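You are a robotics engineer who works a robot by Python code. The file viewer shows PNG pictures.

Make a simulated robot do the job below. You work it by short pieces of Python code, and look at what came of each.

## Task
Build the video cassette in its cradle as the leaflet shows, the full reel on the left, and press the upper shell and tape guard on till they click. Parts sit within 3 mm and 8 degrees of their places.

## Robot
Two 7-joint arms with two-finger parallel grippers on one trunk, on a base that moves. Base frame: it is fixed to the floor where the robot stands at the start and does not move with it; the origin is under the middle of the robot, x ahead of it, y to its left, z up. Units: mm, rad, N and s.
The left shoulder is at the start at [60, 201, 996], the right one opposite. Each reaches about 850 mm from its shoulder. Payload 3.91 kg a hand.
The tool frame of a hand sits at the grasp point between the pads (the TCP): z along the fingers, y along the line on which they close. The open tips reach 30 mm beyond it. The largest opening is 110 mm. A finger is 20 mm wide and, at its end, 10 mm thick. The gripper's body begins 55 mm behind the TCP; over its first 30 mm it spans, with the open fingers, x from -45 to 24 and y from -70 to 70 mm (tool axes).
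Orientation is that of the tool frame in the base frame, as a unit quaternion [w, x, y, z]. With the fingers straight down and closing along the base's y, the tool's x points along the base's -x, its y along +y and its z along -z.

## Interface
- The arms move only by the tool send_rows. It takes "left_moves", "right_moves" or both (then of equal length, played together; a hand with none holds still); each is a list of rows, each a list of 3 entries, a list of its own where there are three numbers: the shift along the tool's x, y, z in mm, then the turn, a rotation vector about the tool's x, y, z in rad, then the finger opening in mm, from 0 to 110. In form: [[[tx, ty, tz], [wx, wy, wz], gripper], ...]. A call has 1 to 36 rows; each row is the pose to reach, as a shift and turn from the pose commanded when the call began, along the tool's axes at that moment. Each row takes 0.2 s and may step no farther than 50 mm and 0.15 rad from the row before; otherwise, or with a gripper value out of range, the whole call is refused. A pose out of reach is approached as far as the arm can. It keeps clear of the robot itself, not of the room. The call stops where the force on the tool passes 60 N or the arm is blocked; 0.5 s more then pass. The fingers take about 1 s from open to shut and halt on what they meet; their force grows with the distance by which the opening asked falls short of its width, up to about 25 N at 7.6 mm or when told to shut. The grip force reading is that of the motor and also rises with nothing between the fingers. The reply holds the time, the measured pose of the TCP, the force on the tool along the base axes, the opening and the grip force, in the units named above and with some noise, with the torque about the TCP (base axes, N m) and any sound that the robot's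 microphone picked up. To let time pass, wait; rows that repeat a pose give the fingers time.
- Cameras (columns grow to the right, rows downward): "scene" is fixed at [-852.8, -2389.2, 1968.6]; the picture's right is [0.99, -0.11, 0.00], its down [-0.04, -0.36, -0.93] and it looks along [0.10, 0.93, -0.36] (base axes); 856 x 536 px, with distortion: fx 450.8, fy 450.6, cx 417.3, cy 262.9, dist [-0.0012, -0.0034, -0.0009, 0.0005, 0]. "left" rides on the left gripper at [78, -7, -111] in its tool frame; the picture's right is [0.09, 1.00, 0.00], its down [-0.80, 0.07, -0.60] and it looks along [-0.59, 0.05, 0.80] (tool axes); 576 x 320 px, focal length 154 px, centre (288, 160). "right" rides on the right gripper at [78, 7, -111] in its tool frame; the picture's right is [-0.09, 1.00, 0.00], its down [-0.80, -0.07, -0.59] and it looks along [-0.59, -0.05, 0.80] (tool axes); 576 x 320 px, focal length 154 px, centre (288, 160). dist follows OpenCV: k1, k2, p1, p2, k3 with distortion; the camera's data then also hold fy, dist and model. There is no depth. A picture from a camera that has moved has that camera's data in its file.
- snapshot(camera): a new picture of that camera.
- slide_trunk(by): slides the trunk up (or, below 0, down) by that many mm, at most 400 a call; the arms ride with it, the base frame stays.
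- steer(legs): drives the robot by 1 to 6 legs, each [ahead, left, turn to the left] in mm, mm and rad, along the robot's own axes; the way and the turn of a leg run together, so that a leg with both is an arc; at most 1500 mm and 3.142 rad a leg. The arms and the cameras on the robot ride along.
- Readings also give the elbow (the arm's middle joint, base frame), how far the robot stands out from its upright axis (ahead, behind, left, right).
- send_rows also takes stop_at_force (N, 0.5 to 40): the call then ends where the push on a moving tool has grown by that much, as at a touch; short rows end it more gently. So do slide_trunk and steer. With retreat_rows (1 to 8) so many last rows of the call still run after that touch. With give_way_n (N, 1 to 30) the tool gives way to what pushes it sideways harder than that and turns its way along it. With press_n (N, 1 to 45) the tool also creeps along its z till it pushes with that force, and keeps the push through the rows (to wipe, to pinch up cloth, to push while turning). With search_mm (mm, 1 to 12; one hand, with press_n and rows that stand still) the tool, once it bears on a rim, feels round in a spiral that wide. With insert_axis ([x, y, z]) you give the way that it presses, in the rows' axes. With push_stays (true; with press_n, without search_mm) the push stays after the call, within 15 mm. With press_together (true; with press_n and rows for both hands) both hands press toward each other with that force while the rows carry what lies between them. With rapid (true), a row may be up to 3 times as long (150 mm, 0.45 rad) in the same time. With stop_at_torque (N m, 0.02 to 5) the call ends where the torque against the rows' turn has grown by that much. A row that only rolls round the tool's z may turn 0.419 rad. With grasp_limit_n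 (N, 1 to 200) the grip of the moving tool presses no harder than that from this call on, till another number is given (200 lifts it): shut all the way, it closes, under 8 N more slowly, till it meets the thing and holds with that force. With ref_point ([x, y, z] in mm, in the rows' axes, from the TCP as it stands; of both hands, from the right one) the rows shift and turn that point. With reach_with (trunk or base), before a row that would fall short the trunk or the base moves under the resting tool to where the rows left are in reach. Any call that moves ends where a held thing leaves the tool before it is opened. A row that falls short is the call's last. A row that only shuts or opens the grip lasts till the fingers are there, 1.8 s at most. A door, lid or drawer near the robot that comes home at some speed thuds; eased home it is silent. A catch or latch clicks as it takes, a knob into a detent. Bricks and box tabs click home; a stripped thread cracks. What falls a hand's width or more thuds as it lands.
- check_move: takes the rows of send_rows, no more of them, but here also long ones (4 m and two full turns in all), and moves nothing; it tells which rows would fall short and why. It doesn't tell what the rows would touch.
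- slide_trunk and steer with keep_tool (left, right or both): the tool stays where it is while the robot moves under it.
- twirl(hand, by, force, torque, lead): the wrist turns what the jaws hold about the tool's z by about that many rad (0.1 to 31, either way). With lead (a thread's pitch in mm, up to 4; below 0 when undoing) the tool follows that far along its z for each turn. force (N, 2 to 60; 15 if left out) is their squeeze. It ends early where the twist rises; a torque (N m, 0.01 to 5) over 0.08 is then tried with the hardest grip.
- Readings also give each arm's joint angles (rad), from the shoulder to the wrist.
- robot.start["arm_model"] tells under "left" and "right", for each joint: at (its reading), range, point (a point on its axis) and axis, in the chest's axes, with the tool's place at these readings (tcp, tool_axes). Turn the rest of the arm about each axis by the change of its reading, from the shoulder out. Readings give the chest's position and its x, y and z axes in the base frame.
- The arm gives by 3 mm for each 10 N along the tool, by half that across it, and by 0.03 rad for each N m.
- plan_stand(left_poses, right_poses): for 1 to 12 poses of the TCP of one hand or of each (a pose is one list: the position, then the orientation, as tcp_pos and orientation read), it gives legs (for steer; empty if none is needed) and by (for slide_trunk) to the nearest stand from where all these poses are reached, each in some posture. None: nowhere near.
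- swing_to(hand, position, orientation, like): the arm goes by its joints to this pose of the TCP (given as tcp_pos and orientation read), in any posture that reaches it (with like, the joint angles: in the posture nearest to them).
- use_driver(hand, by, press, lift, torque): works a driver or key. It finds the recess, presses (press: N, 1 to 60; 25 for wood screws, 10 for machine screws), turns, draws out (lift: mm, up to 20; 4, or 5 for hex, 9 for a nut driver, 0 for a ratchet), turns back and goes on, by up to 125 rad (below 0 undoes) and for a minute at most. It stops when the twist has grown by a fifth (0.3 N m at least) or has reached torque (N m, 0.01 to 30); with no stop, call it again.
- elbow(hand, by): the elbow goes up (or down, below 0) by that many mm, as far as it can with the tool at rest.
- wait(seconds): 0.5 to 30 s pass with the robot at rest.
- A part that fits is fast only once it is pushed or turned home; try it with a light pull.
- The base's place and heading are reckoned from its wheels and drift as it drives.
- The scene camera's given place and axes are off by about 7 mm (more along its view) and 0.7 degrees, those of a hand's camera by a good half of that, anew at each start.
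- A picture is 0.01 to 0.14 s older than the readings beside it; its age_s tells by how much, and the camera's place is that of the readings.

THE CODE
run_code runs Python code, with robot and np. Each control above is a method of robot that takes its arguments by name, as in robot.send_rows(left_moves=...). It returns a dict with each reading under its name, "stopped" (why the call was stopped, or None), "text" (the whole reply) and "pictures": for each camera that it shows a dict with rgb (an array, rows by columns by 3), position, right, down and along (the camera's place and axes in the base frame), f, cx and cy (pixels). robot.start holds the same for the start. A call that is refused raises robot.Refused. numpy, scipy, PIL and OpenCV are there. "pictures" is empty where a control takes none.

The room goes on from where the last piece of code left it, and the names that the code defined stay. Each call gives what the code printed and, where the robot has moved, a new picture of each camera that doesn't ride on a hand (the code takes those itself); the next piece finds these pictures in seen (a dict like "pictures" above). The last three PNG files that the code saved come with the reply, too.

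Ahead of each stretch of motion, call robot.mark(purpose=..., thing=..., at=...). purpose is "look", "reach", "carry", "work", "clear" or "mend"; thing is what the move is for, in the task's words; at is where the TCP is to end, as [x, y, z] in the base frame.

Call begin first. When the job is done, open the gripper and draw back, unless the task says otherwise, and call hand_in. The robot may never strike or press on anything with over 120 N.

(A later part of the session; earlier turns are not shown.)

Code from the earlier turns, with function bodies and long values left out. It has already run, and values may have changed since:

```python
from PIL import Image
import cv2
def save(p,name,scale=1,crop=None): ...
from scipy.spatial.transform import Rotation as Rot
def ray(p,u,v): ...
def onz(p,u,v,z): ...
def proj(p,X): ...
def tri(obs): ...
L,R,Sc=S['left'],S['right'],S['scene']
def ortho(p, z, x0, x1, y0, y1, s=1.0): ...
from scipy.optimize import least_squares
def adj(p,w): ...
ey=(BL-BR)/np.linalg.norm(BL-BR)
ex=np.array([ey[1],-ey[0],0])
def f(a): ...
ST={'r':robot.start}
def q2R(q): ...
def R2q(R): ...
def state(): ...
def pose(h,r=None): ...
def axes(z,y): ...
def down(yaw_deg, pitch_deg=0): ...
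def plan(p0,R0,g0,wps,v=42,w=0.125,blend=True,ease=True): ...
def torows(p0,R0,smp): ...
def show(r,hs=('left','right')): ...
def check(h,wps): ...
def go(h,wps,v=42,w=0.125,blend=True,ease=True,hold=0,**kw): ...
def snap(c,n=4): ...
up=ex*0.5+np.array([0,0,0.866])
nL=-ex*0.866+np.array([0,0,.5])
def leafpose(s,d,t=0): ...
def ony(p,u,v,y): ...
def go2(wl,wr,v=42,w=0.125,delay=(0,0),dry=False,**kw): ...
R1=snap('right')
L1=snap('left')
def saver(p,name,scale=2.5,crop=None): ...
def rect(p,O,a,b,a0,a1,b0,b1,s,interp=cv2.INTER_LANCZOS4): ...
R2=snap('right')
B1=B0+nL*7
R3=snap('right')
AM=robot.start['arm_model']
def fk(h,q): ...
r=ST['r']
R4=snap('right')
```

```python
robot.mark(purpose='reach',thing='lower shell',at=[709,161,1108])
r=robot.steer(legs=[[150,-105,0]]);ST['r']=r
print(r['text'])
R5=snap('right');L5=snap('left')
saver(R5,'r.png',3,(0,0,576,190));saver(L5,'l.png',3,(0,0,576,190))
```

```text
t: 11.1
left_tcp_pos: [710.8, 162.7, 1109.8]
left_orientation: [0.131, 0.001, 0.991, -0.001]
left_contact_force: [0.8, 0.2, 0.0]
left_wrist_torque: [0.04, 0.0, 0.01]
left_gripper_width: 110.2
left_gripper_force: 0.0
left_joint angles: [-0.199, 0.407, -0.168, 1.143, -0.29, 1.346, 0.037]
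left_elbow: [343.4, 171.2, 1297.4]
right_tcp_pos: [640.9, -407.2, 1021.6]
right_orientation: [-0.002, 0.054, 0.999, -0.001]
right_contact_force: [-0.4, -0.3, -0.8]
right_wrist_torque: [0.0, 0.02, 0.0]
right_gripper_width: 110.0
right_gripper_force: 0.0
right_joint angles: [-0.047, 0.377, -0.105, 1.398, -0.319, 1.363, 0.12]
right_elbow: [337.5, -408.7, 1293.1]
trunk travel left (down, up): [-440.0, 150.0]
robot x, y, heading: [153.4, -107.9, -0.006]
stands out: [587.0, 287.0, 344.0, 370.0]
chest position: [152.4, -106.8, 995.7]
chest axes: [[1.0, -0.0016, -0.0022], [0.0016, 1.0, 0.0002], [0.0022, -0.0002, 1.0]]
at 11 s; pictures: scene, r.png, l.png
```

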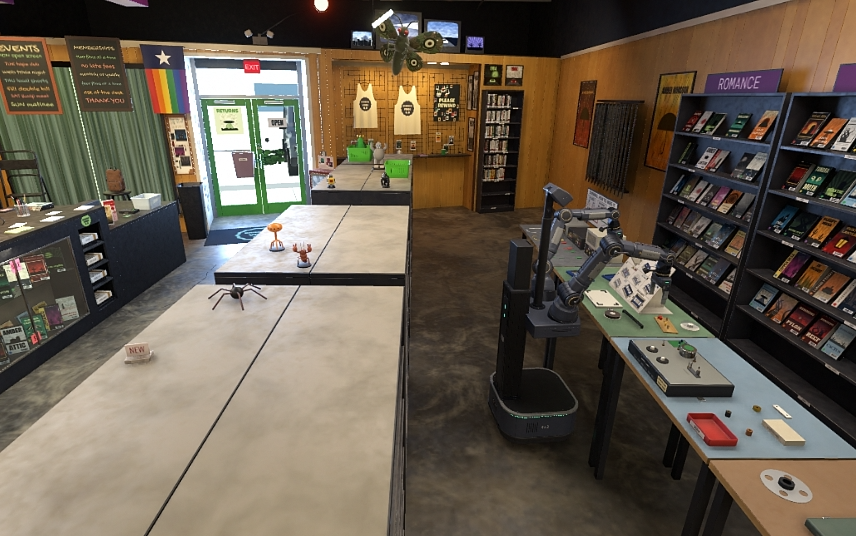

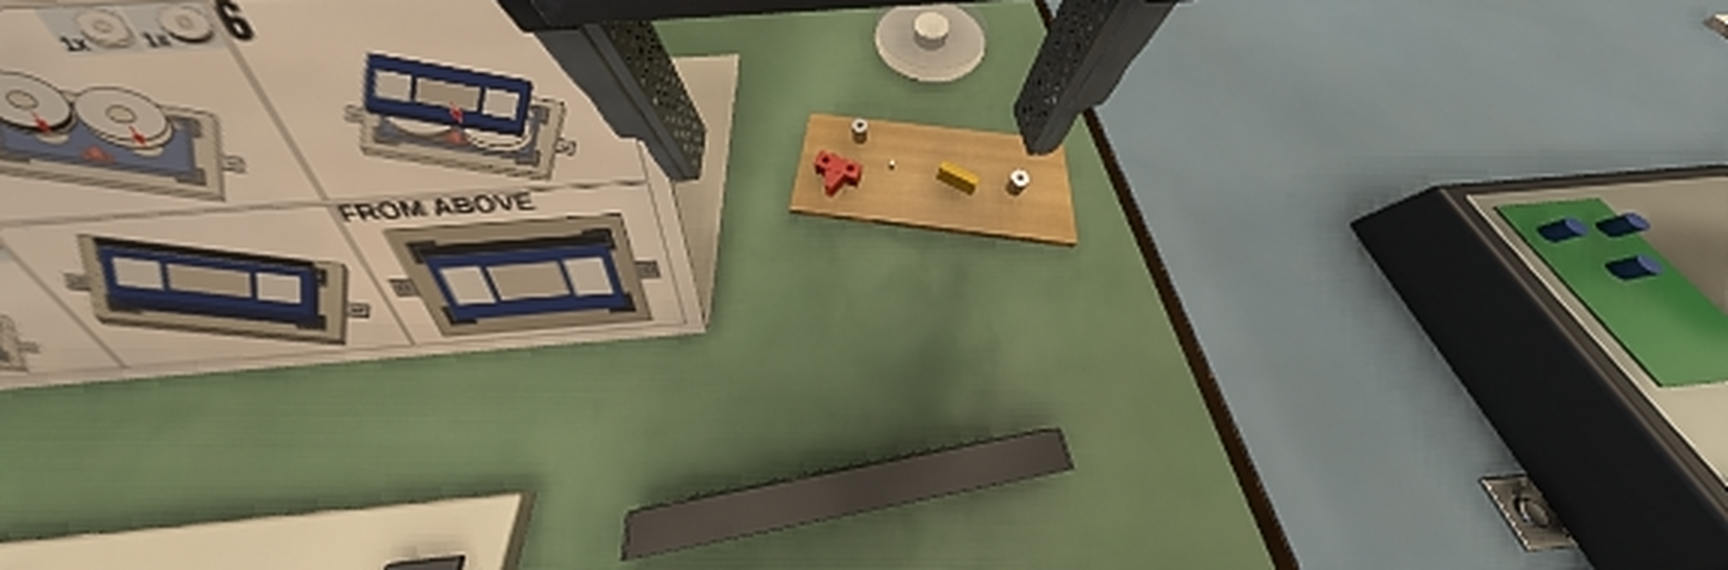

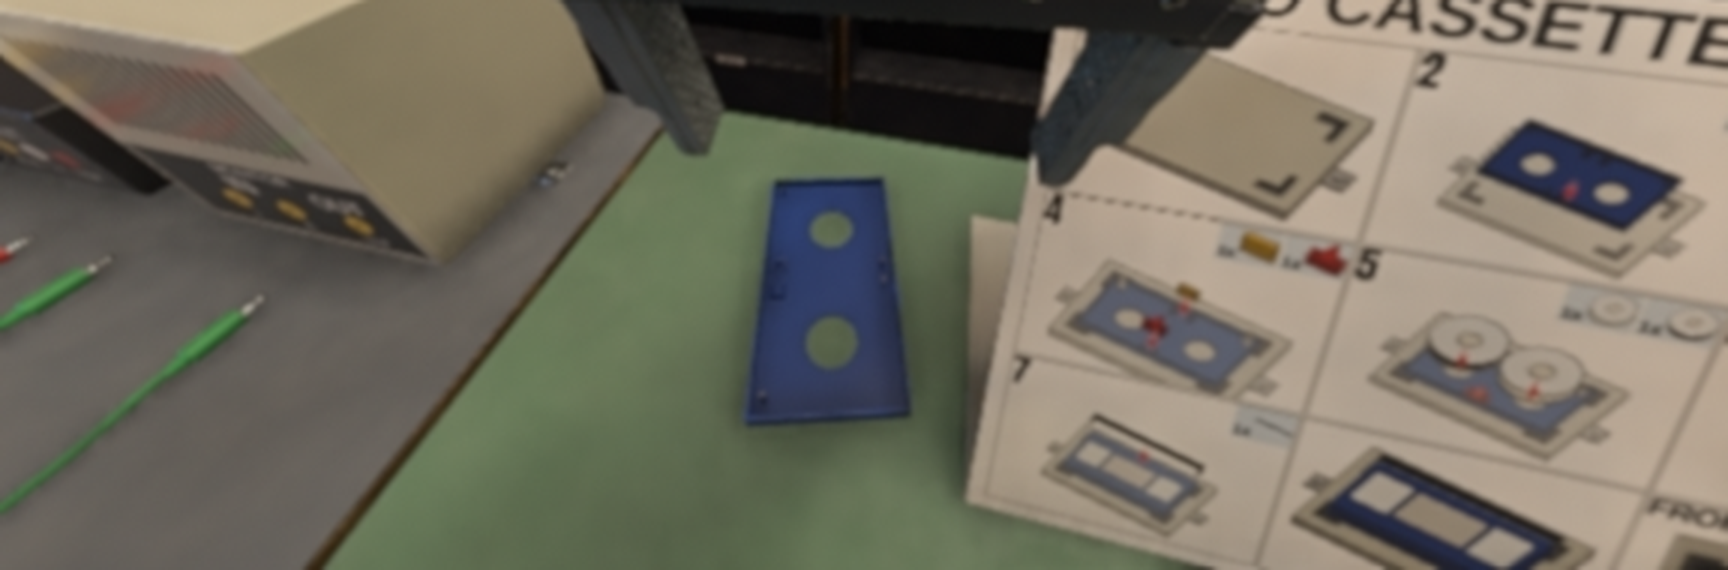

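```python
from PIL import ImageDraw
def grid(p,z,x0,x1,y0,y1,s,step=10,lab=20):
    im=Image.fromarray(ortho(p,z,x0,x1,y0,y1,s));d=ImageDraw.Draw(im)
    for x in np.arange(np.ceil(x0/step)*step,x1,step):
        for y in np.arange(np.ceil(y0/step)*step,y1,step):
            u,v=(y1-y)*s,(x1-x)*s;d.line([u-2,v,u+2,v],fill=(255,0,255));d.line([u,v-2,u,v+2],fill=(255,0,255))
    for x in np.arange(np.ceil(x0/lab)*lab,x1,lab):d.text((2,(x1-x)*s-5),str(int(x)),fill=(255,255,0))
    for y in np.arange(np.ceil(y0/lab)*lab,y1,lab):d.text(((y1-y)*s-10,2),str(int(y)),fill=(255,255,0))
    return im
grid(L5,862,680,900,120,270,5).save('a.png')
saver(R5,'b.png',12,(205,100,325,192))
for i in range(4):
    p=robot.snapshot(camera='right')['pictures']['right'];print(p['position'],p['along'],p['right'])
```

```text
[ 564.5 -391.8 1133.4] [ 0.5795 -0.1151 -0.8068] [ 1.936e-01  9.811e-01 -9.000e-04]
[ 564.5 -391.8 1133.4] [ 0.5795 -0.1151 -0.8068] [ 1.936e-01  9.811e-01 -9.000e-04]
[ 564.5 -391.8 1133.4] [ 0.5795 -0.1151 -0.8068] [ 1.936e-01  9.811e-01 -9.000e-04]
[ 564.5 -391.8 1133.4] [ 0.5795 -0.1151 -0.8068] [ 1.936e-01  9.811e-01 -9.000e-04]
at 11 s; pictures: a.png, b.png
```

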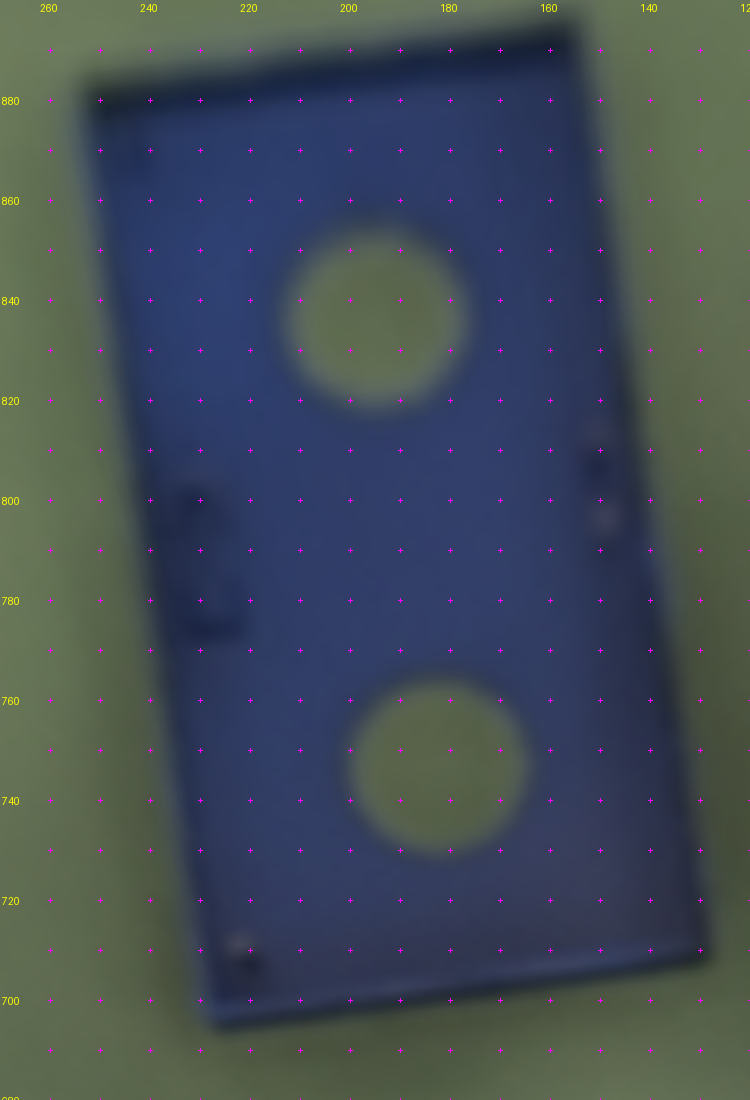

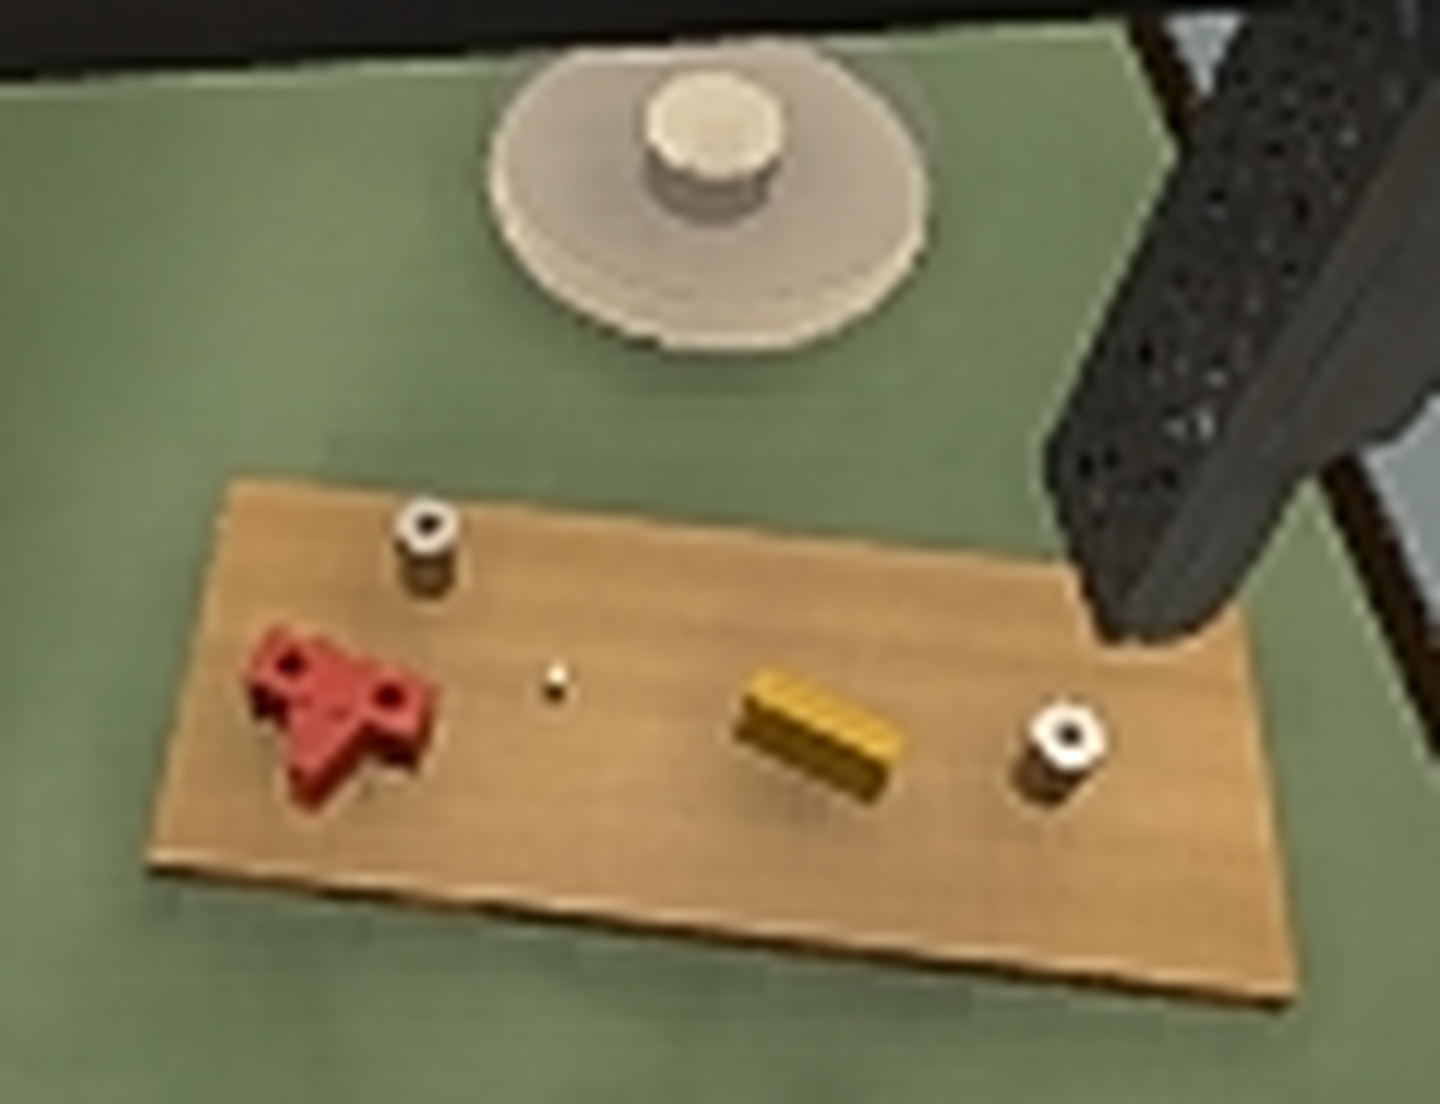

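```python
robot.mark(purpose='reach',thing='lower shell',at=[790,190.5,893])
go('left',[([785,190,1010],down(8.1),110),([790,190.5,932],down(8.1),110)])
L6=snap('left')
saver(L6,'l.png',3,(0,0,576,190))
grid(L6,872,680,900,110,280,5).save('a.png')
a=robot.snapshot(camera='left')['pictures']['left']['rgb'];b=robot.snapshot(camera='left')['pictures']['left']['rgb'];print(np.std(a.astype(float)-b))
```

```text
left [789.1 191.  930.8] z [ 0.002 -0.004 -1.   ] yaw 8.02 F [0.7, 0.3, -0.7] T [0.01, -0.01, 0.0] w 110.2 gf 0.1
t 12.9 stopped None ["left joints allow a turn about the tool's z of: [3.142, -3.142]"]
3.357799176667675
at 14 s; pictures: scene, l.png, a.png
```

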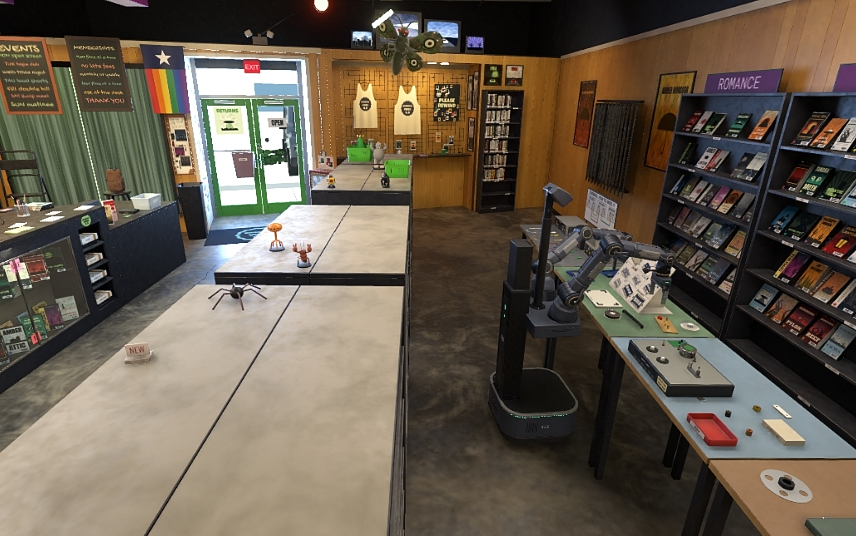

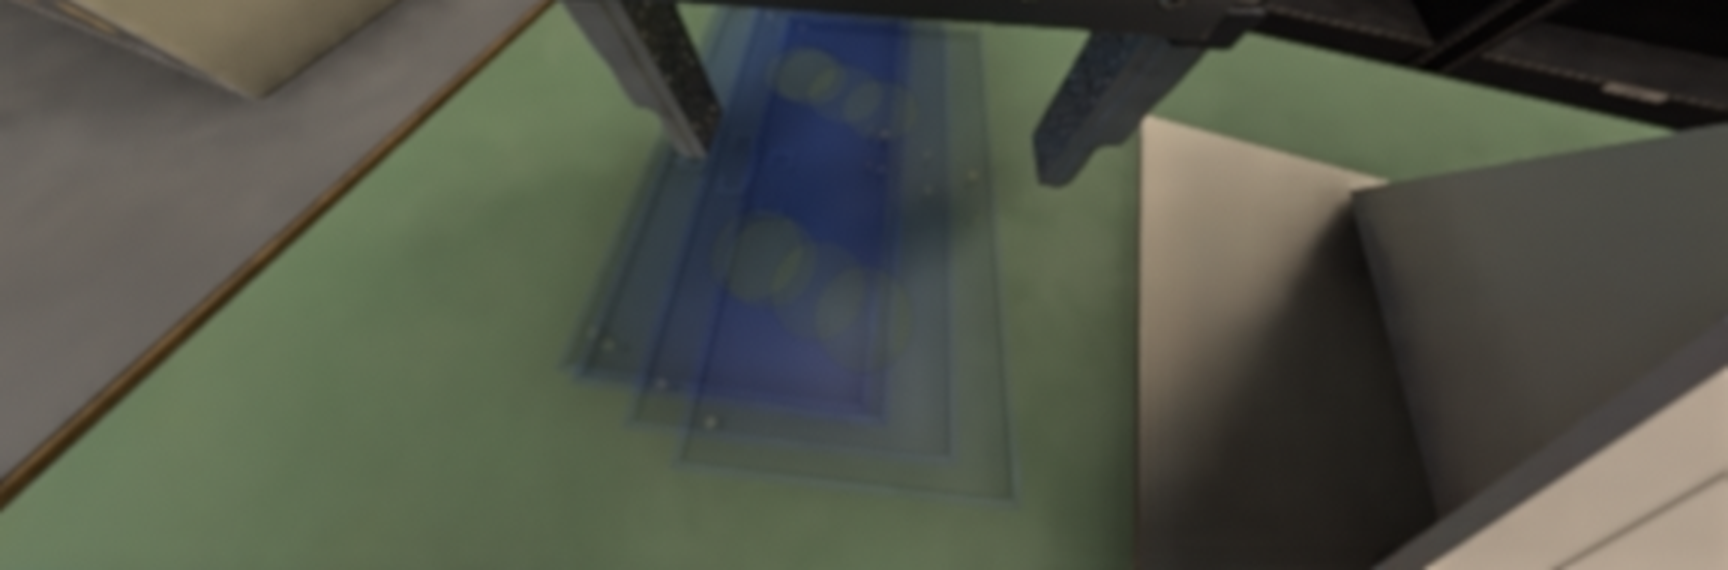

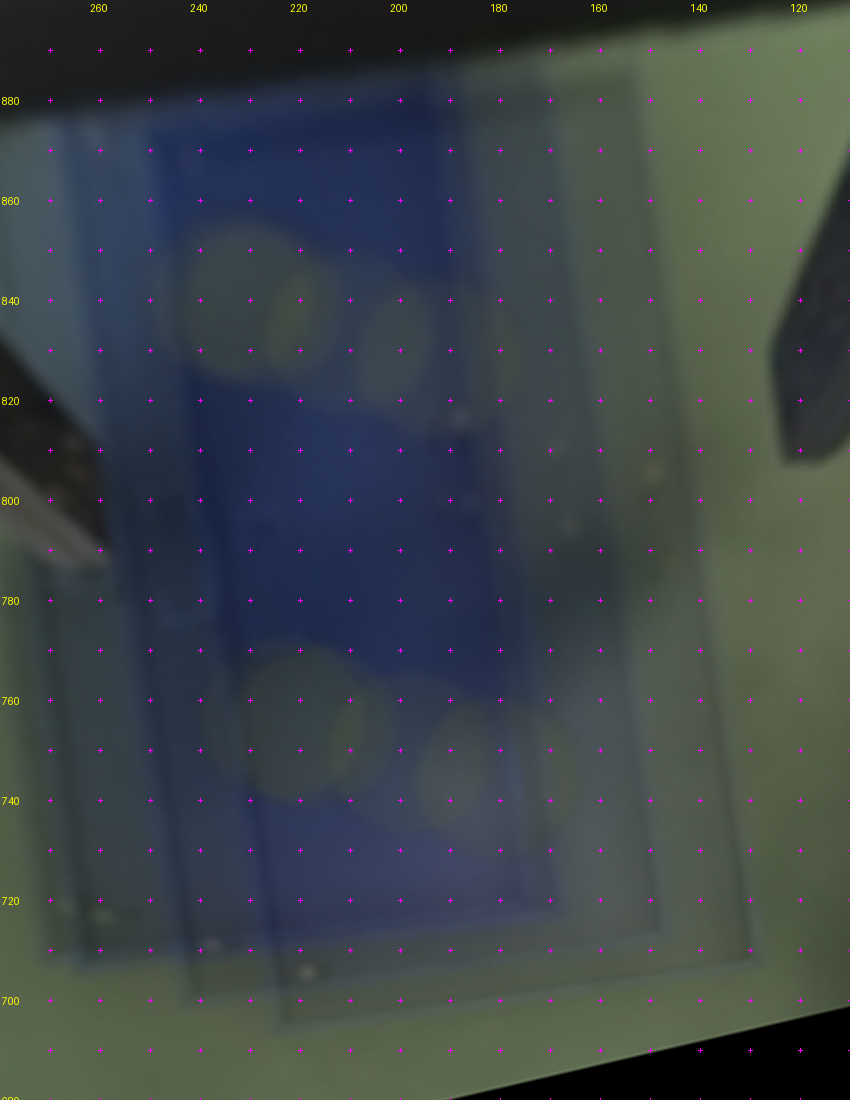

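```python
def snap(c,n=4):
    rs=[robot.snapshot(camera=c) for _ in range(n)]
    ps=[x['pictures'][c] for x in rs]
    a=cv2.GaussianBlur(ps[0]['rgb'].astype(np.float32)-ps[-1]['rgb'],(0,0),1.2)
    ch=(np.abs(a).max(-1)>15).sum()
    if ch>5:print('!! changed px',c,ch)
    p=dict(ps[-1]);p['rgb']=np.clip(np.mean([x['rgb'].astype(float) for x in ps],0)+.5,0,255).astype(np.uint8)
    for k in('position','right','down','along'):p[k]=np.mean([x[k] for x in ps],0)
    p['cam']=c
    if c!='scene':p['tcp']=pose(c);p['w']=ST['r'][c+'_gripper_width']
    return p
L7=snap('left');print(robot.snapshot(camera='left')['text'])
saver(L7,'l.png',3,(0,0,576,190))
grid(L7,872,680,910,150,320,5).save('a.png')
```

```text
!! changed px left 53401
taken
at 14 s; pictures: l.png, a.png
```

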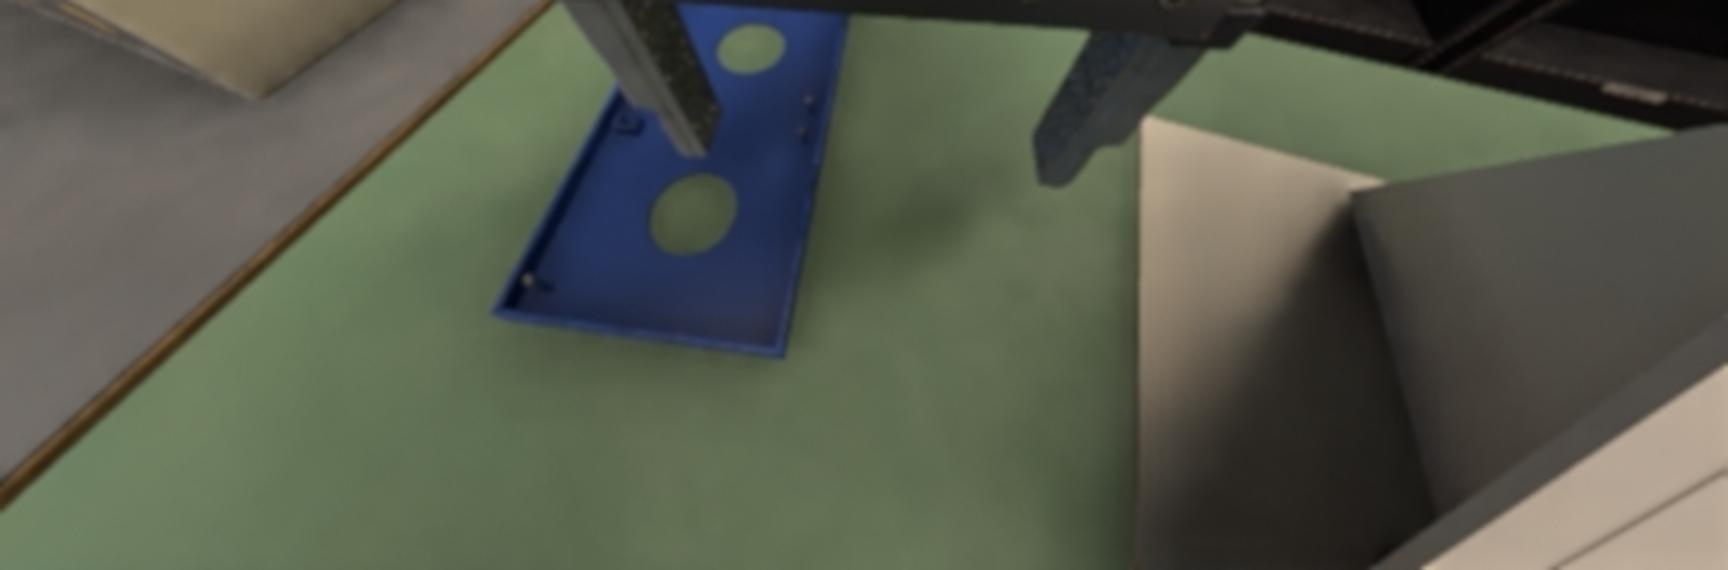

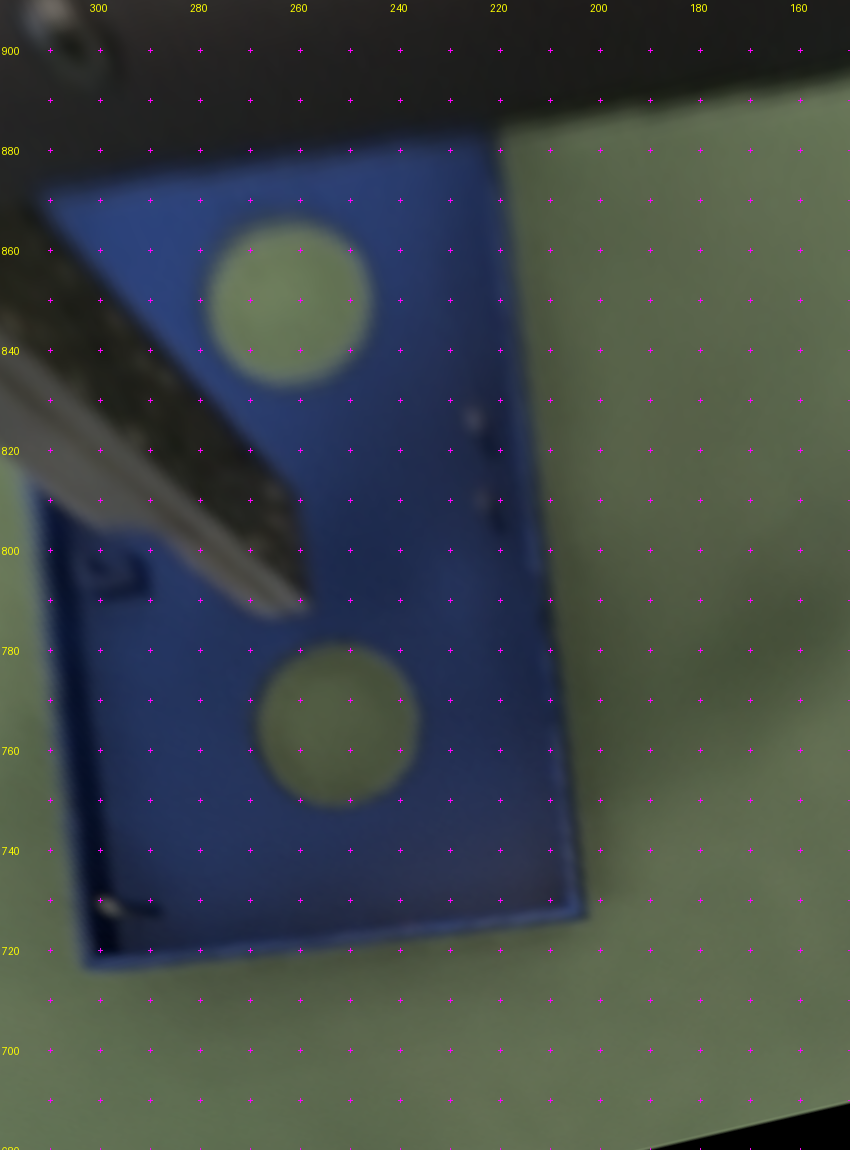

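```python
def snap(c,n=4):
    rs=[robot.snapshot(camera=c) for _ in range(n)]
    ps=[x['pictures'][c] for x in rs]
    A=ps[0]['rgb'].astype(np.float32);B=ps[-1]['rgb'].astype(np.float32)
    a=cv2.GaussianBlur(A*B.mean()/A.mean()-B,(0,0),1.2)
    ch=(np.abs(a).max(-1)>15).sum()
    if ch>5:print('!! changed px',c,ch)
    p=dict(ps[-1]);p['rgb']=np.clip(np.mean([x['rgb'].astype(float) for x in ps],0)+.5,0,255).astype(np.uint8)
    p['cam']=c
    if c!='scene':p['tcp']=pose(c);p['w']=ST['r'][c+'_gripper_width']
    return p
L8=snap('left')
print(np.abs(L8['rgb']*(L7['rgb'].mean()/L8['rgb'].mean())-L7['rgb']).max())
def overlay(p,segs,crop,scale,rot=True,gain=1):
    im=Image.fromarray(np.clip(p['rgb']*float(gain),0,255).astype(np.uint8)).crop(crop);im=im.resize((im.width*scale,im.height*scale),Image.BICUBIC);d=ImageDraw.Draw(im)
    for s in segs:
        uv=(proj(p,np.array(s,float))-crop[:2])*scale
        if len(uv)==1:
            u,v=uv[0];d.line([u-5,v,u+5,v],fill=(255,0,255));d.line([u,v-5,u,v+5],fill=(255,0,255))
        else:d.line([tuple(x) for x in uv],fill=(255,0,255))
    return im.rotate(180) if rot else im
def fingers(p,w=None):
    t,R_=p['tcp'];w=p['w'] if w is None else w;out=[]
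    for s in(1,-1):
        out.append(t+R_.apply([[10,s*w/2,-30],[10,s*w/2,30],[-10,s*w/2,30],[-10,s*w/2,-30]]))
        out.append(t+R_.apply([[10,s*w/2,30],[10,s*(w/2+10),30]]))
    return out
R5['tcp']=pose('right');R5['w']=110;R5['cam']='right'
a=overlay(L8,fingers(L8),(165,110,405,200),7,gain=1.6);b=overlay(R5,fingers(R5),(165,110,405,200),7,gain=1.6)
Image.fromarray(np.vstack([a,b])).save('a.png')
for p in(L8,R5):
    t,R_=p['tcp'];print(R_.inv().apply(p['position']-t),R_.inv().apply([p['right'],p['down'],p['along']]))
```

```text
3.7623217089101217
[  77.63387061   -6.66156564 -112.70672419] [[ 0.08986469  0.99590821  0.00113459]
 [-0.79975984  0.07287689 -0.59583567]
 [-0.59352186  0.05255179  0.80310864]]
[  77.39526815    6.58527263 -111.36815816] [[-0.08671566  0.99625174 -0.00135993]
 [-0.80265394 -0.07070846 -0.59226921]
 [-0.59005295 -0.05026671  0.80579481]]
at 14 s; pictures: a.png
```

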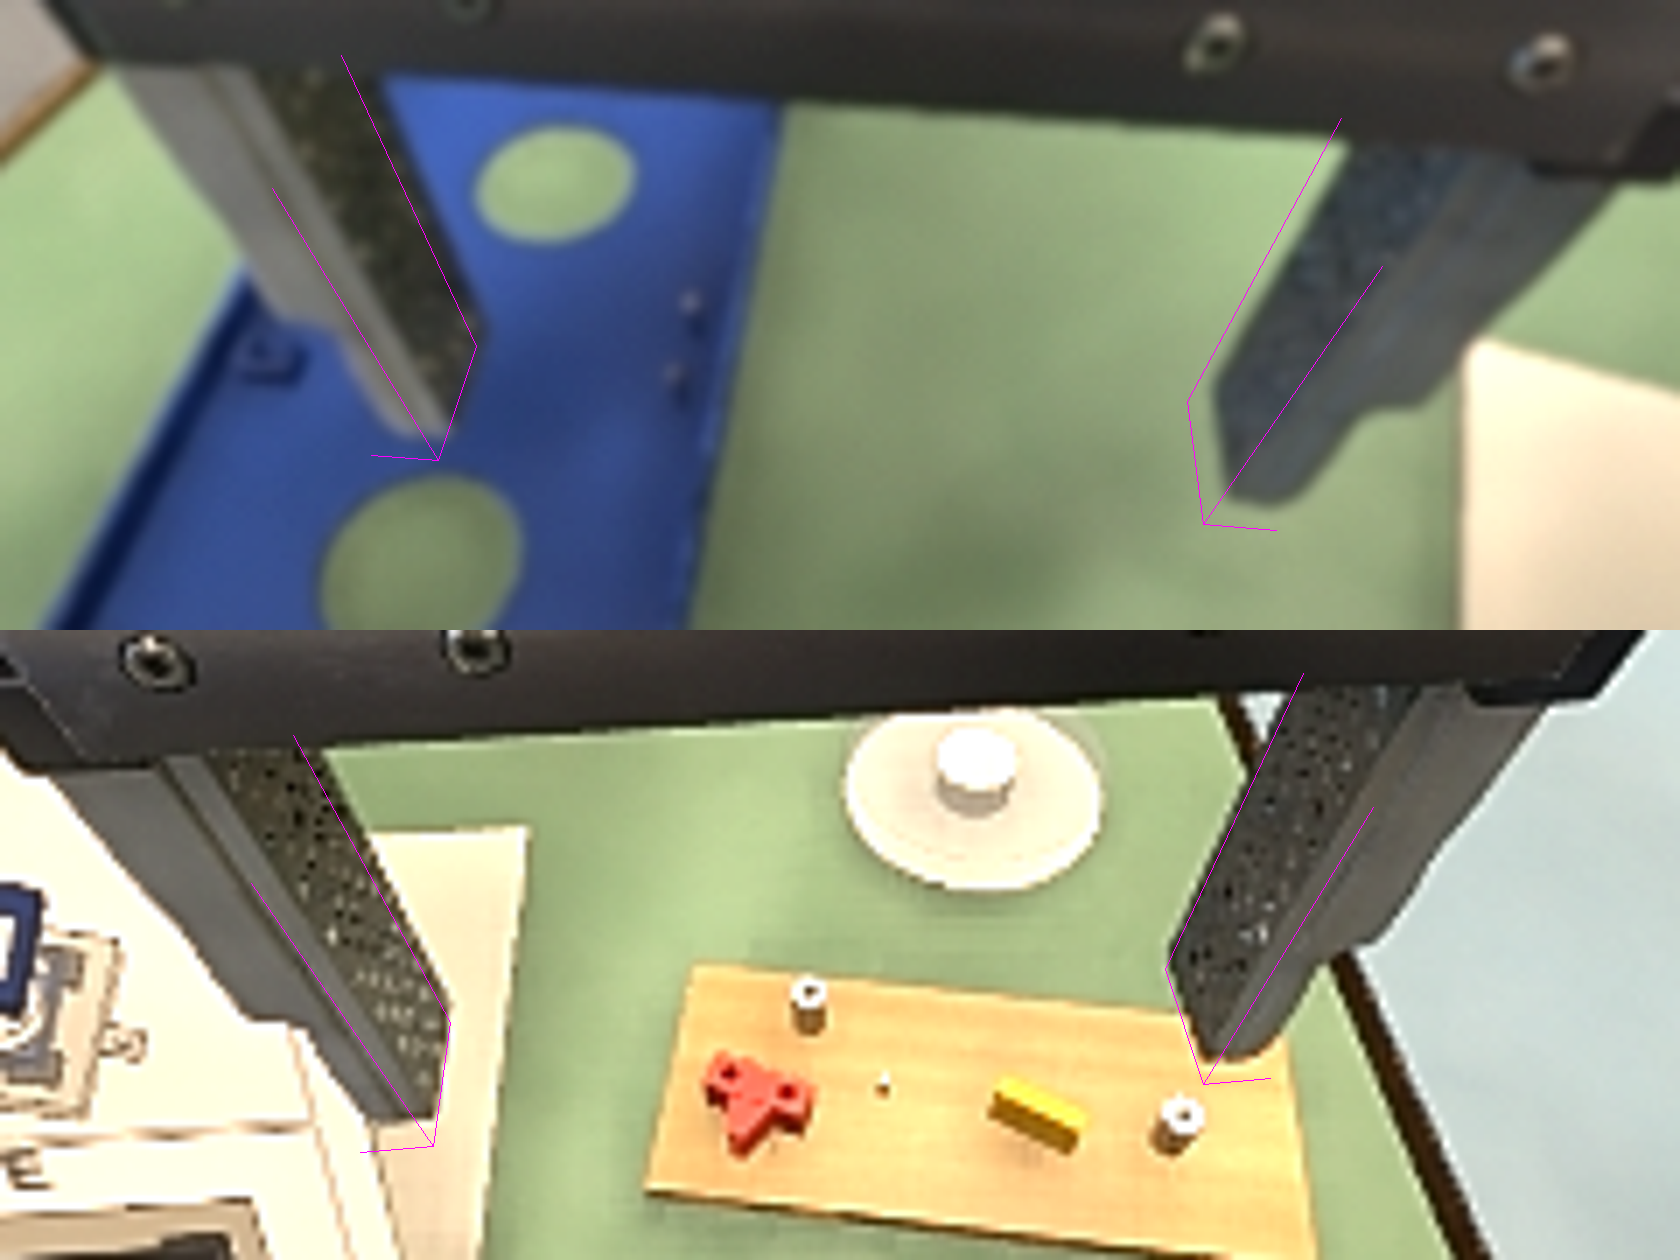

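```python
print(ST['r']['pictures'].keys(),robot.start['pictures'].keys())
for c,p in ST['r']['pictures'].items():
    if c=='scene':continue
    t,R_=pose(c);print(c,p['position'],R_.inv().apply(p['position']-t),R_.inv().apply([p['right'],p['down'],p['along']]))
for n in 'L L1 L5 L6 L7 L8 R R1 R2 R3 R4 R5'.split():print(n,globals()[n]['position'],globals()[n]['along'])
print(robot.snapshot(camera='right')['pictures']['right']['position'],pose('right')[0])
print(robot.check_move(left_moves=[[[0,0,0],[0,0,0],110]]).keys())
```

```text
dict_keys([]) dict_keys(['scene', 'right', 'left'])
L [ 297.9  -10.7 1301.5] [ 0.5919  0.0517 -0.8043]
L1 [ 453.8  265.1 1196.7] [ 0.781   0.0488 -0.6226]
L5 [ 606.1  157.  1197.2] [ 0.7814  0.0484 -0.6222]
L6 [ 712.9    174.075 1043.2  ] [ 0.5819    0.131925 -0.802525]
L7 [ 712.9  174.  1043.4] [ 0.5822  0.1318 -0.8023]
L8 [ 712.9  174.  1043.4] [ 0.5822  0.1318 -0.8023]
R [ 223.6 -367.2 1252.9] [ 0.5922 -0.0523 -0.8041]
R1 [ 482.6 -130.5 1092.5] [ 0.982  -0.1543  0.1085]
R2 [ 561.9  -10.9 1043.9] [ 0.9812 -0.1594  0.1091]
R3 [509.3 -72.5 961.2] [ 0.981  -0.1585  0.1117]
R4 [ 412.2 -284.5 1134.3] [ 0.5863 -0.1134 -0.8021]
R5 [ 564.5 -391.8 1133.4] [ 0.5795 -0.1151 -0.8068]
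[ 564.1 -391.5 1133.6] [ 640.5 -406.9 1021.9]
dict_keys(['stopped', 'text', 'every row is in reach', 'pictures'])
at 14 s; pictures: scene
```

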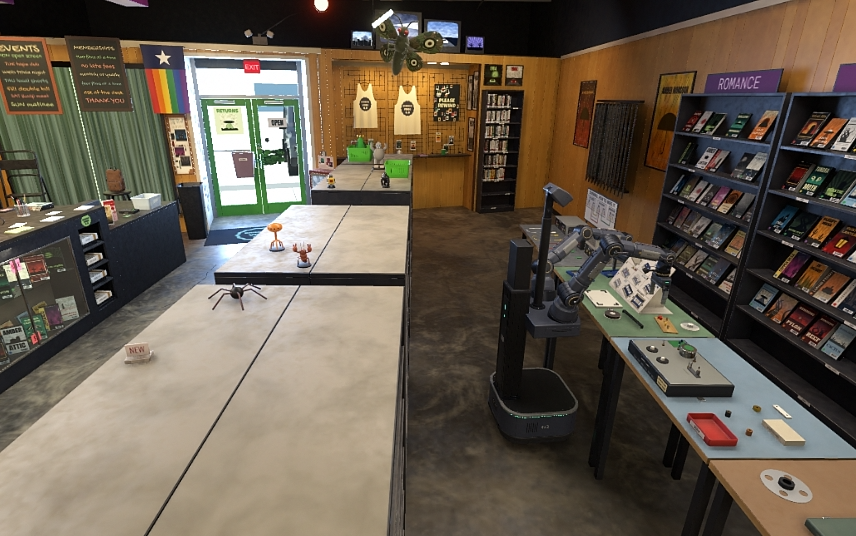

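```python
IM=dict(L=L,L1=L1,L5=L5,R=R,R1=R1,R2=R2,R3=R3,R4=R4,R5=R5)
for n,p in IM.items():p['cam']='left' if n[0]=='L' else 'right';p['post']=n in('L5','R5')
def gmask(c):
    m=np.ones((320,576),np.uint8)
    if c=='right': poly=[(110,320),(110,290),(158,220),(168,195),(205,152),(226,134),(242,140),(240,160),(226,188),(356,181),(338,148),(340,125),(356,126),(374,141),(412,180),(426,212),(474,285),(474,320)]
    else: poly=[(84,320),(84,290),(138,205),(158,175),(198,138),(222,124),(234,126),(235,148),(218,178),(346,186),(332,152),(338,134),(352,136),(392,186),(414,222),(460,295),(460,320)]
    cv2.fillPoly(m,[np.array(poly)],0);m[:2]=0;m[:,:2]=0;m[:,-2:]=0;return m
MK={c:gmask(c) for c in('left','right')}
def patch(p,X,a,b,hs,s=2):
    g=np.arange(-hs,hs+1e-6,1/s);A,B=np.meshgrid(g,g)
    P=X+A[...,None]*a+B[...,None]*b
    if ((P-p['position'])@p['along']).min()<20:return None,None
    uv=proj(p,P).astype(np.float32)
    if cv2.remap(MK[p['cam']],uv[...,0]-.5,uv[...,1]-.5,cv2.INTER_NEAREST).min()==0:return None,None
    J=np.c_[proj(p,X+a)-proj(p,X),proj(p,X+b)-proj(p,X)];res=1/np.linalg.svd(J)[1].min()
    return cv2.remap(p['rgb'].astype(np.float32).mean(-1),uv[...,0]-.5,uv[...,1]-.5,cv2.INTER_CUBIC),res*(1.6 if p['cam']=='left' else 1)
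def track(X,a,b,hs,names):
    pt={n:patch(IM[n],X,a,b,hs) for n in names};pt={n:v for n,v in pt.items() if v[0] is not None}
    if len(pt)<2:return None
    ref=min(pt,key=lambda n:pt[n][1]);obs={ref:proj(IM[ref],X)}
    for n in pt:
        if n==ref:continue
        sg=pt[n][1]*2*0.6
        T=cv2.GaussianBlur(pt[ref][0],(0,0),sg*1.2)[14:-14,14:-14];I=cv2.GaussianBlur(pt[n][0],(0,0),sg*.7)
        c=cv2.matchTemplate(I,T,cv2.TM_CCOEFF_NORMED);i,j=np.unravel_index(c.argmax(),c.shape)
        if c.max()<.9 or min(i,j)<1 or max(i,j)>27:continue
        w=c[i-1:i+2,j-1:j+2];g=np.array([w[1,2]-w[1,0],w[2,1]-w[0,1]])/2
        H=np.array([[w[1,2]+w[1,0]-2*w[1,1],(w[2,2]+w[0,0]-w[0,2]-w[2,0])/4],[0,w[2,1]+w[0,1]-2*w[1,1]]]);H[1,0]=H[0,1]
        e=np.linalg.eigvalsh(-H)
        if e[0]<e[1]/6:continue
        d=(np.array([j,i])-14-np.linalg.solve(H,g))/2
        obs[n]=proj(IM[n],X+a*d[0]+b*d[1])
    return obs if len(obs)>1 else None
TR=[]
for t_ in np.arange(-185,186,18):
    for s_ in np.arange(25,280,18):
        X=B1+ey*t_+up*s_
        o=track(X,-ey,up,20,list(IM))
        if o:TR.append(('leaf',X,o))
print(len(TR),{n:sum(n in o for _,_,o in TR) for n in IM})
c0=np.array([509.5,-119.5,874])
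for sx in(1,-1):
    for sy in(1,-1):
        X=c0+ex*sx*50+ey*sy*92
        o=track(X,ex,ey,26,list(IM))
        if o:TR.append(('free',X,o));print(o.keys())
        X=c0+ex*sx*75+ey*sy*115-[0,0,2]
        o=track(X,ex,ey,17,list(IM))
        if o:print('c',o.keys())
```

```text
164 {'L': 10, 'L1': 120, 'L5': 90, 'R': 0, 'R1': 83, 'R2': 70, 'R3': 66, 'R4': 45, 'R5': 11}
dict_keys(['R4', 'L', 'L1'])
c dict_keys(['R4', 'L', 'L1'])
c dict_keys(['R5', 'R', 'R4'])
dict_keys(['R4', 'L', 'R'])
c dict_keys(['R4', 'L', 'R'])
dict_keys(['R4', 'L'])
c dict_keys(['R4', 'L'])
at 14 s; pictures: none, as the robot has not moved
```

```python
for sx in(1,-1):
    for sy in(1,-1):
        X=c0+ex*sx*75+ey*sy*115-[0,0,2]
        o=track(X,ex,ey,17,list(IM))
        if o:TR.append(('cr',X,o))
def camM(p):
    M=np.c_[p['right'],p['down'],p['along']];U,_,V=np.linalg.svd(M);return U@V
def BA(TR,IM,sp=0.3,sw=0.001,sf=0.3):
    names=[n for n in IM if any(n in o for _,_,o in TR)];ni={n:i for i,n in enumerate(names)}
    oi=np.array([ni[n] for _,_,o in TR for n in o]);pi=np.array([k for k,(_,_,o) in enumerate(TR) for n in o]);UV=np.array([o[n] for _,_,o in TR for n in o])
    C=np.array([IM[n]['position'] for n in names]);M=np.array([camM(IM[n]) for n in names]);ci=np.array([IM[n]['cam']=='right' for n in names]).astype(int);pre=np.array([not IM[n]['post'] for n in names])
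    X0=np.array([X for _,X,_ in TR]);leaf=np.array([k=='leaf' for k,_,_ in TR]);cr=np.array([k=='cr' for k,_,_ in TR]);N=len(names)
    sig=np.where(leaf[pi],0.35,0.2)[:,None]
    def unpack(x):
        return x[:12].reshape(2,6),x[12:14],x[14:17],x[17:20],x[20:20+6*N].reshape(N,6),X0+x[20+6*N:].reshape(-1,3)
    def res(x):
        m,df,dr,pl,pn,X=unpack(x)
        Cc=C+np.einsum('nij,nj->ni',M,m[ci,:3])+pn[:,:3]
        Mc=M@Rot.from_rotvec((m[ci,3:]+pn[:,3:])/1000).as_matrix()
        Q=Rot.from_rotvec([0,0,dr[2]/1000]).as_matrix()
        Cc=np.where(pre[:,None],Cc@Q.T+[dr[0],dr[1],0],Cc);Mc=np.where(pre[:,None,None],Q@Mc,Mc)
        Y=np.einsum('nji,nj->ni',Mc[oi],X[pi]-Cc[oi])
        uv=Y[:,:2]/Y[:,2:]*(154.5+df[ci[oi]])[:,None]+[288,160]
        D=X[leaf]-B1
        return np.r_[((uv-UV)/sig).ravel(),(D@nL-pl[0]-pl[1]*(D@up)/1000-pl[2]*(D@ey)/1000)/0.05,(X[cr,2]-X[cr,2].mean())/.2,m[:,:3].ravel()/2.5,m[:,3:].ravel()/5,df/sf,dr/4,pn[:,:3].ravel()/sp,pn[:,3:].ravel()/(sw*1000)]
    r=least_squares(res,np.zeros(20+6*N+3*len(TR)),loss='soft_l1',max_nfev=30)
    m,df,dr,pl,pn,X=unpack(r.x);sd=np.sqrt(np.diag(np.linalg.inv(r.jac.T@r.jac)))
    e=r.fun[:2*len(oi)].reshape(-1,2)*sig
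    print('mount',m.round(2),'sd',sd[:12].round(2),'df',df,'drive',dr,'plane',pl)
    for n in names:print(n,np.sqrt((e[oi==ni[n]]**2).mean()).round(3),pn[ni[n]].round(2))
    print(X[~leaf].round(1))
    return m,X
np.set_printoptions(suppress=True,linewidth=160,precision=3)
m,X=BA(TR,IM)
```

```text
mount [[ 1.67 -1.91 -1.15  3.3  -1.17 -5.25]
 [-1.38 -4.26 -1.69 -5.37 -0.46 -5.35]] sd [2.23 1.02 0.95 1.96 1.69 1.88 2.23 0.8  0.8  2.07 1.25 1.59] df [ 0.109 -0.168] drive [ 1.887 -0.679 -2.792] plane [-3.266  1.925 -9.899]
L 0.251 [ 0.11  0.06 -0.09 -0.17  0.39  0.36]
L1 0.152 [-0.01  0.11  0.12 -0.46  0.05 -0.54]
L5 0.111 [-0.15 -0.17 -0.07  0.96 -0.52 -0.  ]
R 0.12 [ 0.02  0.    0.09 -0.36  0.24  0.12]
R1 0.274 [ 0.12 -0.98 -0.34  0.38 -0.3  -1.8 ]
R2 0.093 [ 0.02  0.13 -0.06 -0.05 -0.27  0.66]
R3 0.08 [-0.04  0.75  0.38 -0.76  0.54 -0.36]
R4 0.077 [-0.24 -0.89 -0.17  0.99 -0.87 -0.26]
R5 0.071 [ 0.14  0.17  0.17 -0.21  0.55  0.83]
[[ 564.6  -39.7  874.1]
 [ 465.7  -29.   873.4]
 [ 446.7 -210.6  874.1]
 [ 592.   -19.3  871.9]
 [ 568.  -243.4  871.7]
 [ 443.6   -4.1  871.7]
 [ 419.5 -230.8  871.8]]
at 14 s; pictures: none, as the robot has not moved
```

```python
from scipy.ndimage import map_coordinates,gaussian_filter1d
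MC={'left':m[0].copy(),'right':m[1].copy()}
def cal(p,mm=None):
    mm=MC[p['cam']] if mm is None else mm
    M=camM(p);q=dict(p);q['position']=p['position']+M@mm[:3];M=M@Rot.from_rotvec(mm[3:]/1000).as_matrix()
    q['right'],q['down'],q['along']=M.T;return q
def nominal(c):
    s=1 if c=='right' else -1
    Q=Rot.from_euler('z',5*s,degrees=True).as_matrix();a=np.radians(36.45)
    M=Q@np.array([[0,1,0],[-np.cos(a),0,-np.sin(a)],[-np.sin(a),0,np.cos(a)]]).T
    return Q@np.array([78.5,0,-111.3]),M
def toolof(p):
    o,M=nominal(p['cam']);Rt=camM(p)@M.T
    return p['position']-Rt@o,Rot.from_matrix(Rt)
def edgepts(p,P,rng=2.5,wv=None,pol=0,minq=3,lin=False):
    """P: Nx3 points along a curve. returns (index,uv,normal)"""
    uv=proj(p,P);t=np.gradient(uv,axis=0);t/=np.linalg.norm(t,axis=1)[:,None];nr=np.c_[-t[:,1],t[:,0]]
    s=np.arange(-rng-1.5,rng+1.51,0.1);img=p['rgb'].astype(float);out=[]
    for i in range(len(P)):
        Q=uv[i]+s[:,None,None]*nr[i]+np.array([-.7,0,.7])[None,:,None]*t[i]
        v=np.stack([cv2.remap(img[...,k].astype(np.float32),(Q[...,0]-.5).astype(np.float32),(Q[...,1]-.5).astype(np.float32),cv2.INTER_CUBIC).mean(1) for k in range(3)],-1)
        g=gaussian_filter1d(v,5,axis=0,order=1)*10
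        g=np.linalg.norm(g,axis=1) if wv is None else (np.abs(g@wv) if pol==0 else pol*(g@wv))
        j=15+g[15:-15].argmax()
        if j in(15,len(s)-16) or g[j]<minq:continue
        d=s[j]+0.1*0.5*(g[j-1]-g[j+1])/(g[j-1]-2*g[j]+g[j+1])
        out.append((i,uv[i]+d*nr[i],nr[i]))
    return out
def seg(A,B,n=8):return np.linspace(np.array(A,float),np.array(B,float),n)
def fit(model,x0,prior=None,rngs=(3,2,1.5),verbose=True):
    """model(x)-> list of (pic,points[,opts])"""
    x=np.array(x0,float);x0=x.copy()
    for rng in rngs:
        ob=[edgepts(c[0],c[1],rng,**(c[2] if len(c)>2 else {})) for c in model(x)]
        def res(x,sep=False):
            o=[]
            for c,e in zip(model(x),ob):
                if e:o.append(((proj(c[0],c[1][[a[0] for a in e]])-[a[1] for a in e])*[a[2] for a in e]).sum(1)/0.25)
                else:o.append(np.zeros(0))
            if sep:return o
            if prior is not None:o.append((x-x0)/prior)
            return np.concatenate(o)
        r=least_squares(res,x,loss='cauchy');x=r.x
    if verbose:print('x',x.round(2),'sd',np.sqrt(np.diag(np.linalg.pinv(r.jac.T@r.jac))).round(2),'\n res',[(len(a),round(float(np.median(a))*.25,2)) if len(a) else None for a in res(x,True)])
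    return x
def fingermodel(p,mm,hw=10,zt=30):
    t,Rt=toolof(p);q=cal(p,mm);w=p.get('w',110)/2;o=[]
    for s in(1,-1):
        o.append((q,t+Rt.apply(seg([-hw,s*w,-15],[-hw,s*w,zt-4],10))))
        o.append((q,t+Rt.apply(seg([-7,s*w,zt],[7,s*w,zt],6))))
        o.append((q,t+Rt.apply(seg([hw,s*(w+1.5),zt],[hw,s*(w+6),zt],4))))
    return o
for c,ps in(('left',[L1,L8]),('right',[R2,R3,R4])):
    for p in ps:
        x=fit(lambda x:fingermodel(p,MC[c]+[x[0],x[1],x[2],0,0,0],x[3]),[0,0,0,10])
for n in IM:
    t,Rt=toolof(IM[n]);print(n,t,Rt.as_matrix()[:,2])
```

```text
x [1.6  0.81 2.59 9.28] sd [0.06 0.12 0.22 0.11] 
 res [(8, 0.01), (6, -0.01), (4, -0.09), (10, 0.04), (6, -0.06), (4, -0.36)]
x [1.51 1.03 2.5  9.54] sd [0.05 0.11 0.22 0.1 ] 
 res [(10, -0.02), (5, 0.01), (4, 0.08), (10, 0.02), (6, 0.01), (4, 0.14)]
x [1.68 0.9  1.43 9.54] sd [0.06 0.12 0.24 0.11] 
 res [(9, -0.01), (6, 0.06), (4, -0.06), (9, -0.02), (6, 0.03), (4, -0.04)]
x [1.69 0.87 1.48 9.55] sd [0.06 0.11 0.23 0.1 ] 
 res [(9, -0.03), (6, 0.08), (4, -0.03), (10, -0.04), (6, 0.04), (4, -0.01)]
x [1.7  1.03 1.54 9.77] sd [0.06 0.13 0.25 0.13] 
 res [(10, 0.03), (6, -0.0), (4, 1.11), (10, 0.01), (6, -0.04), (4, 0.11)]
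L [ 376.112   -3.876 1190.207] [ 0.    -0.001 -1.   ]
L1 [ 558.301  271.522 1109.589] [ 0.261 -0.005 -0.965]
L5 [ 710.652  163.378 1110.147] [ 0.261 -0.003 -0.965]
R [ 301.847 -374.102 1141.636] [ 0.001  0.001 -1.   ]
R1 [ 616.674 -151.347 1104.311] [ 0.86  -0.091 -0.502]
R2 [ 695.857  -32.435 1055.803] [ 0.86  -0.094 -0.501]
R3 [643.246 -93.906 973.457] [ 0.862 -0.091 -0.499]
R4 [ 489.69  -299.467 1023.299] [ 0.004  0.001 -1.   ]
R5 [ 641.052 -407.009 1021.783] [-0.004 -0.    -1.   ]
at 14 s; pictures: none, as the robot has not moved
```

```python
TCPs=dict(L=(377.4,-3.6,1189.3),L1=(558.5,271,1108.6),L5=(710.8,162.7,1109.8),R=(303.5,-374.1,1141.9),R1=(617.9,-152.6,1103.8),R2=(697.5,-33.7,1057.6),R3=(644.9,-92.2,973.7),R4=(491.2,-299.8,1021.7),R5=(640.9,-407.2,1021.6))
for n in IM:print(n,TCPs[n]-toolof(IM[n])[0])
m2,X=BA(TR,IM,sp=1.2,sw=0.002)
```

```text
L [ 1.288  0.276 -0.907]
L1 [ 0.199 -0.522 -0.989]
L5 [ 0.148 -0.678 -0.347]
R [1.653 0.002 0.264]
R1 [ 1.226 -1.253 -0.511]
R2 [ 1.643 -1.265  1.797]
R3 [1.654 1.706 0.243]
R4 [ 1.51  -0.333 -1.599]
R5 [-0.152 -0.191 -0.183]
mount [[ 1.03 -0.51 -0.67  5.59  0.15 -4.32]
 [-1.04 -3.1  -1.59 -3.06  0.28 -4.83]] sd [2.16 1.52 1.46 3.36 2.35 2.61 2.14 1.52 1.27 3.3  1.91 2.17] df [ 0.002 -0.1  ] drive [ 2.436 -1.639 -1.812] plane [-2.904 -0.99  -8.594]
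L 0.234 [ 0.71  0.33 -0.46 -0.13  0.23  0.98]
L1 0.151 [-0.58  0.17  0.48 -0.36 -0.07 -0.82]
L5 0.11 [-0.41 -0.28 -0.2   1.28 -0.14 -0.67]
R 0.108 [ 0.03  0.02  0.8  -0.72  0.53 -0.27]
R1 0.275 [ 0.56 -1.13 -0.81  0.08 -0.04 -1.25]
R2 0.092 [ 0.11  0.07 -0.35 -0.1  -0.86  0.84]
R3 0.078 [-0.01  0.94  0.37 -0.68 -0.11 -0.56]
R4 0.07 [-0.61 -0.73 -0.34  0.84  0.17 -0.2 ]
R5 0.064 [0.21 0.44 0.54 0.15 0.31 0.8 ]
[[ 564.9  -39.7  875.3]
 [ 466.4  -29.1  874.7]
 [ 447.7 -210.3  874.8]
 [ 592.3  -19.4  873. ]
 [ 568.5 -242.9  872.9]
 [ 444.2   -4.1  872.9]
 [ 420.5 -230.6  873. ]]
at 14 s; pictures: none, as the robot has not moved
```

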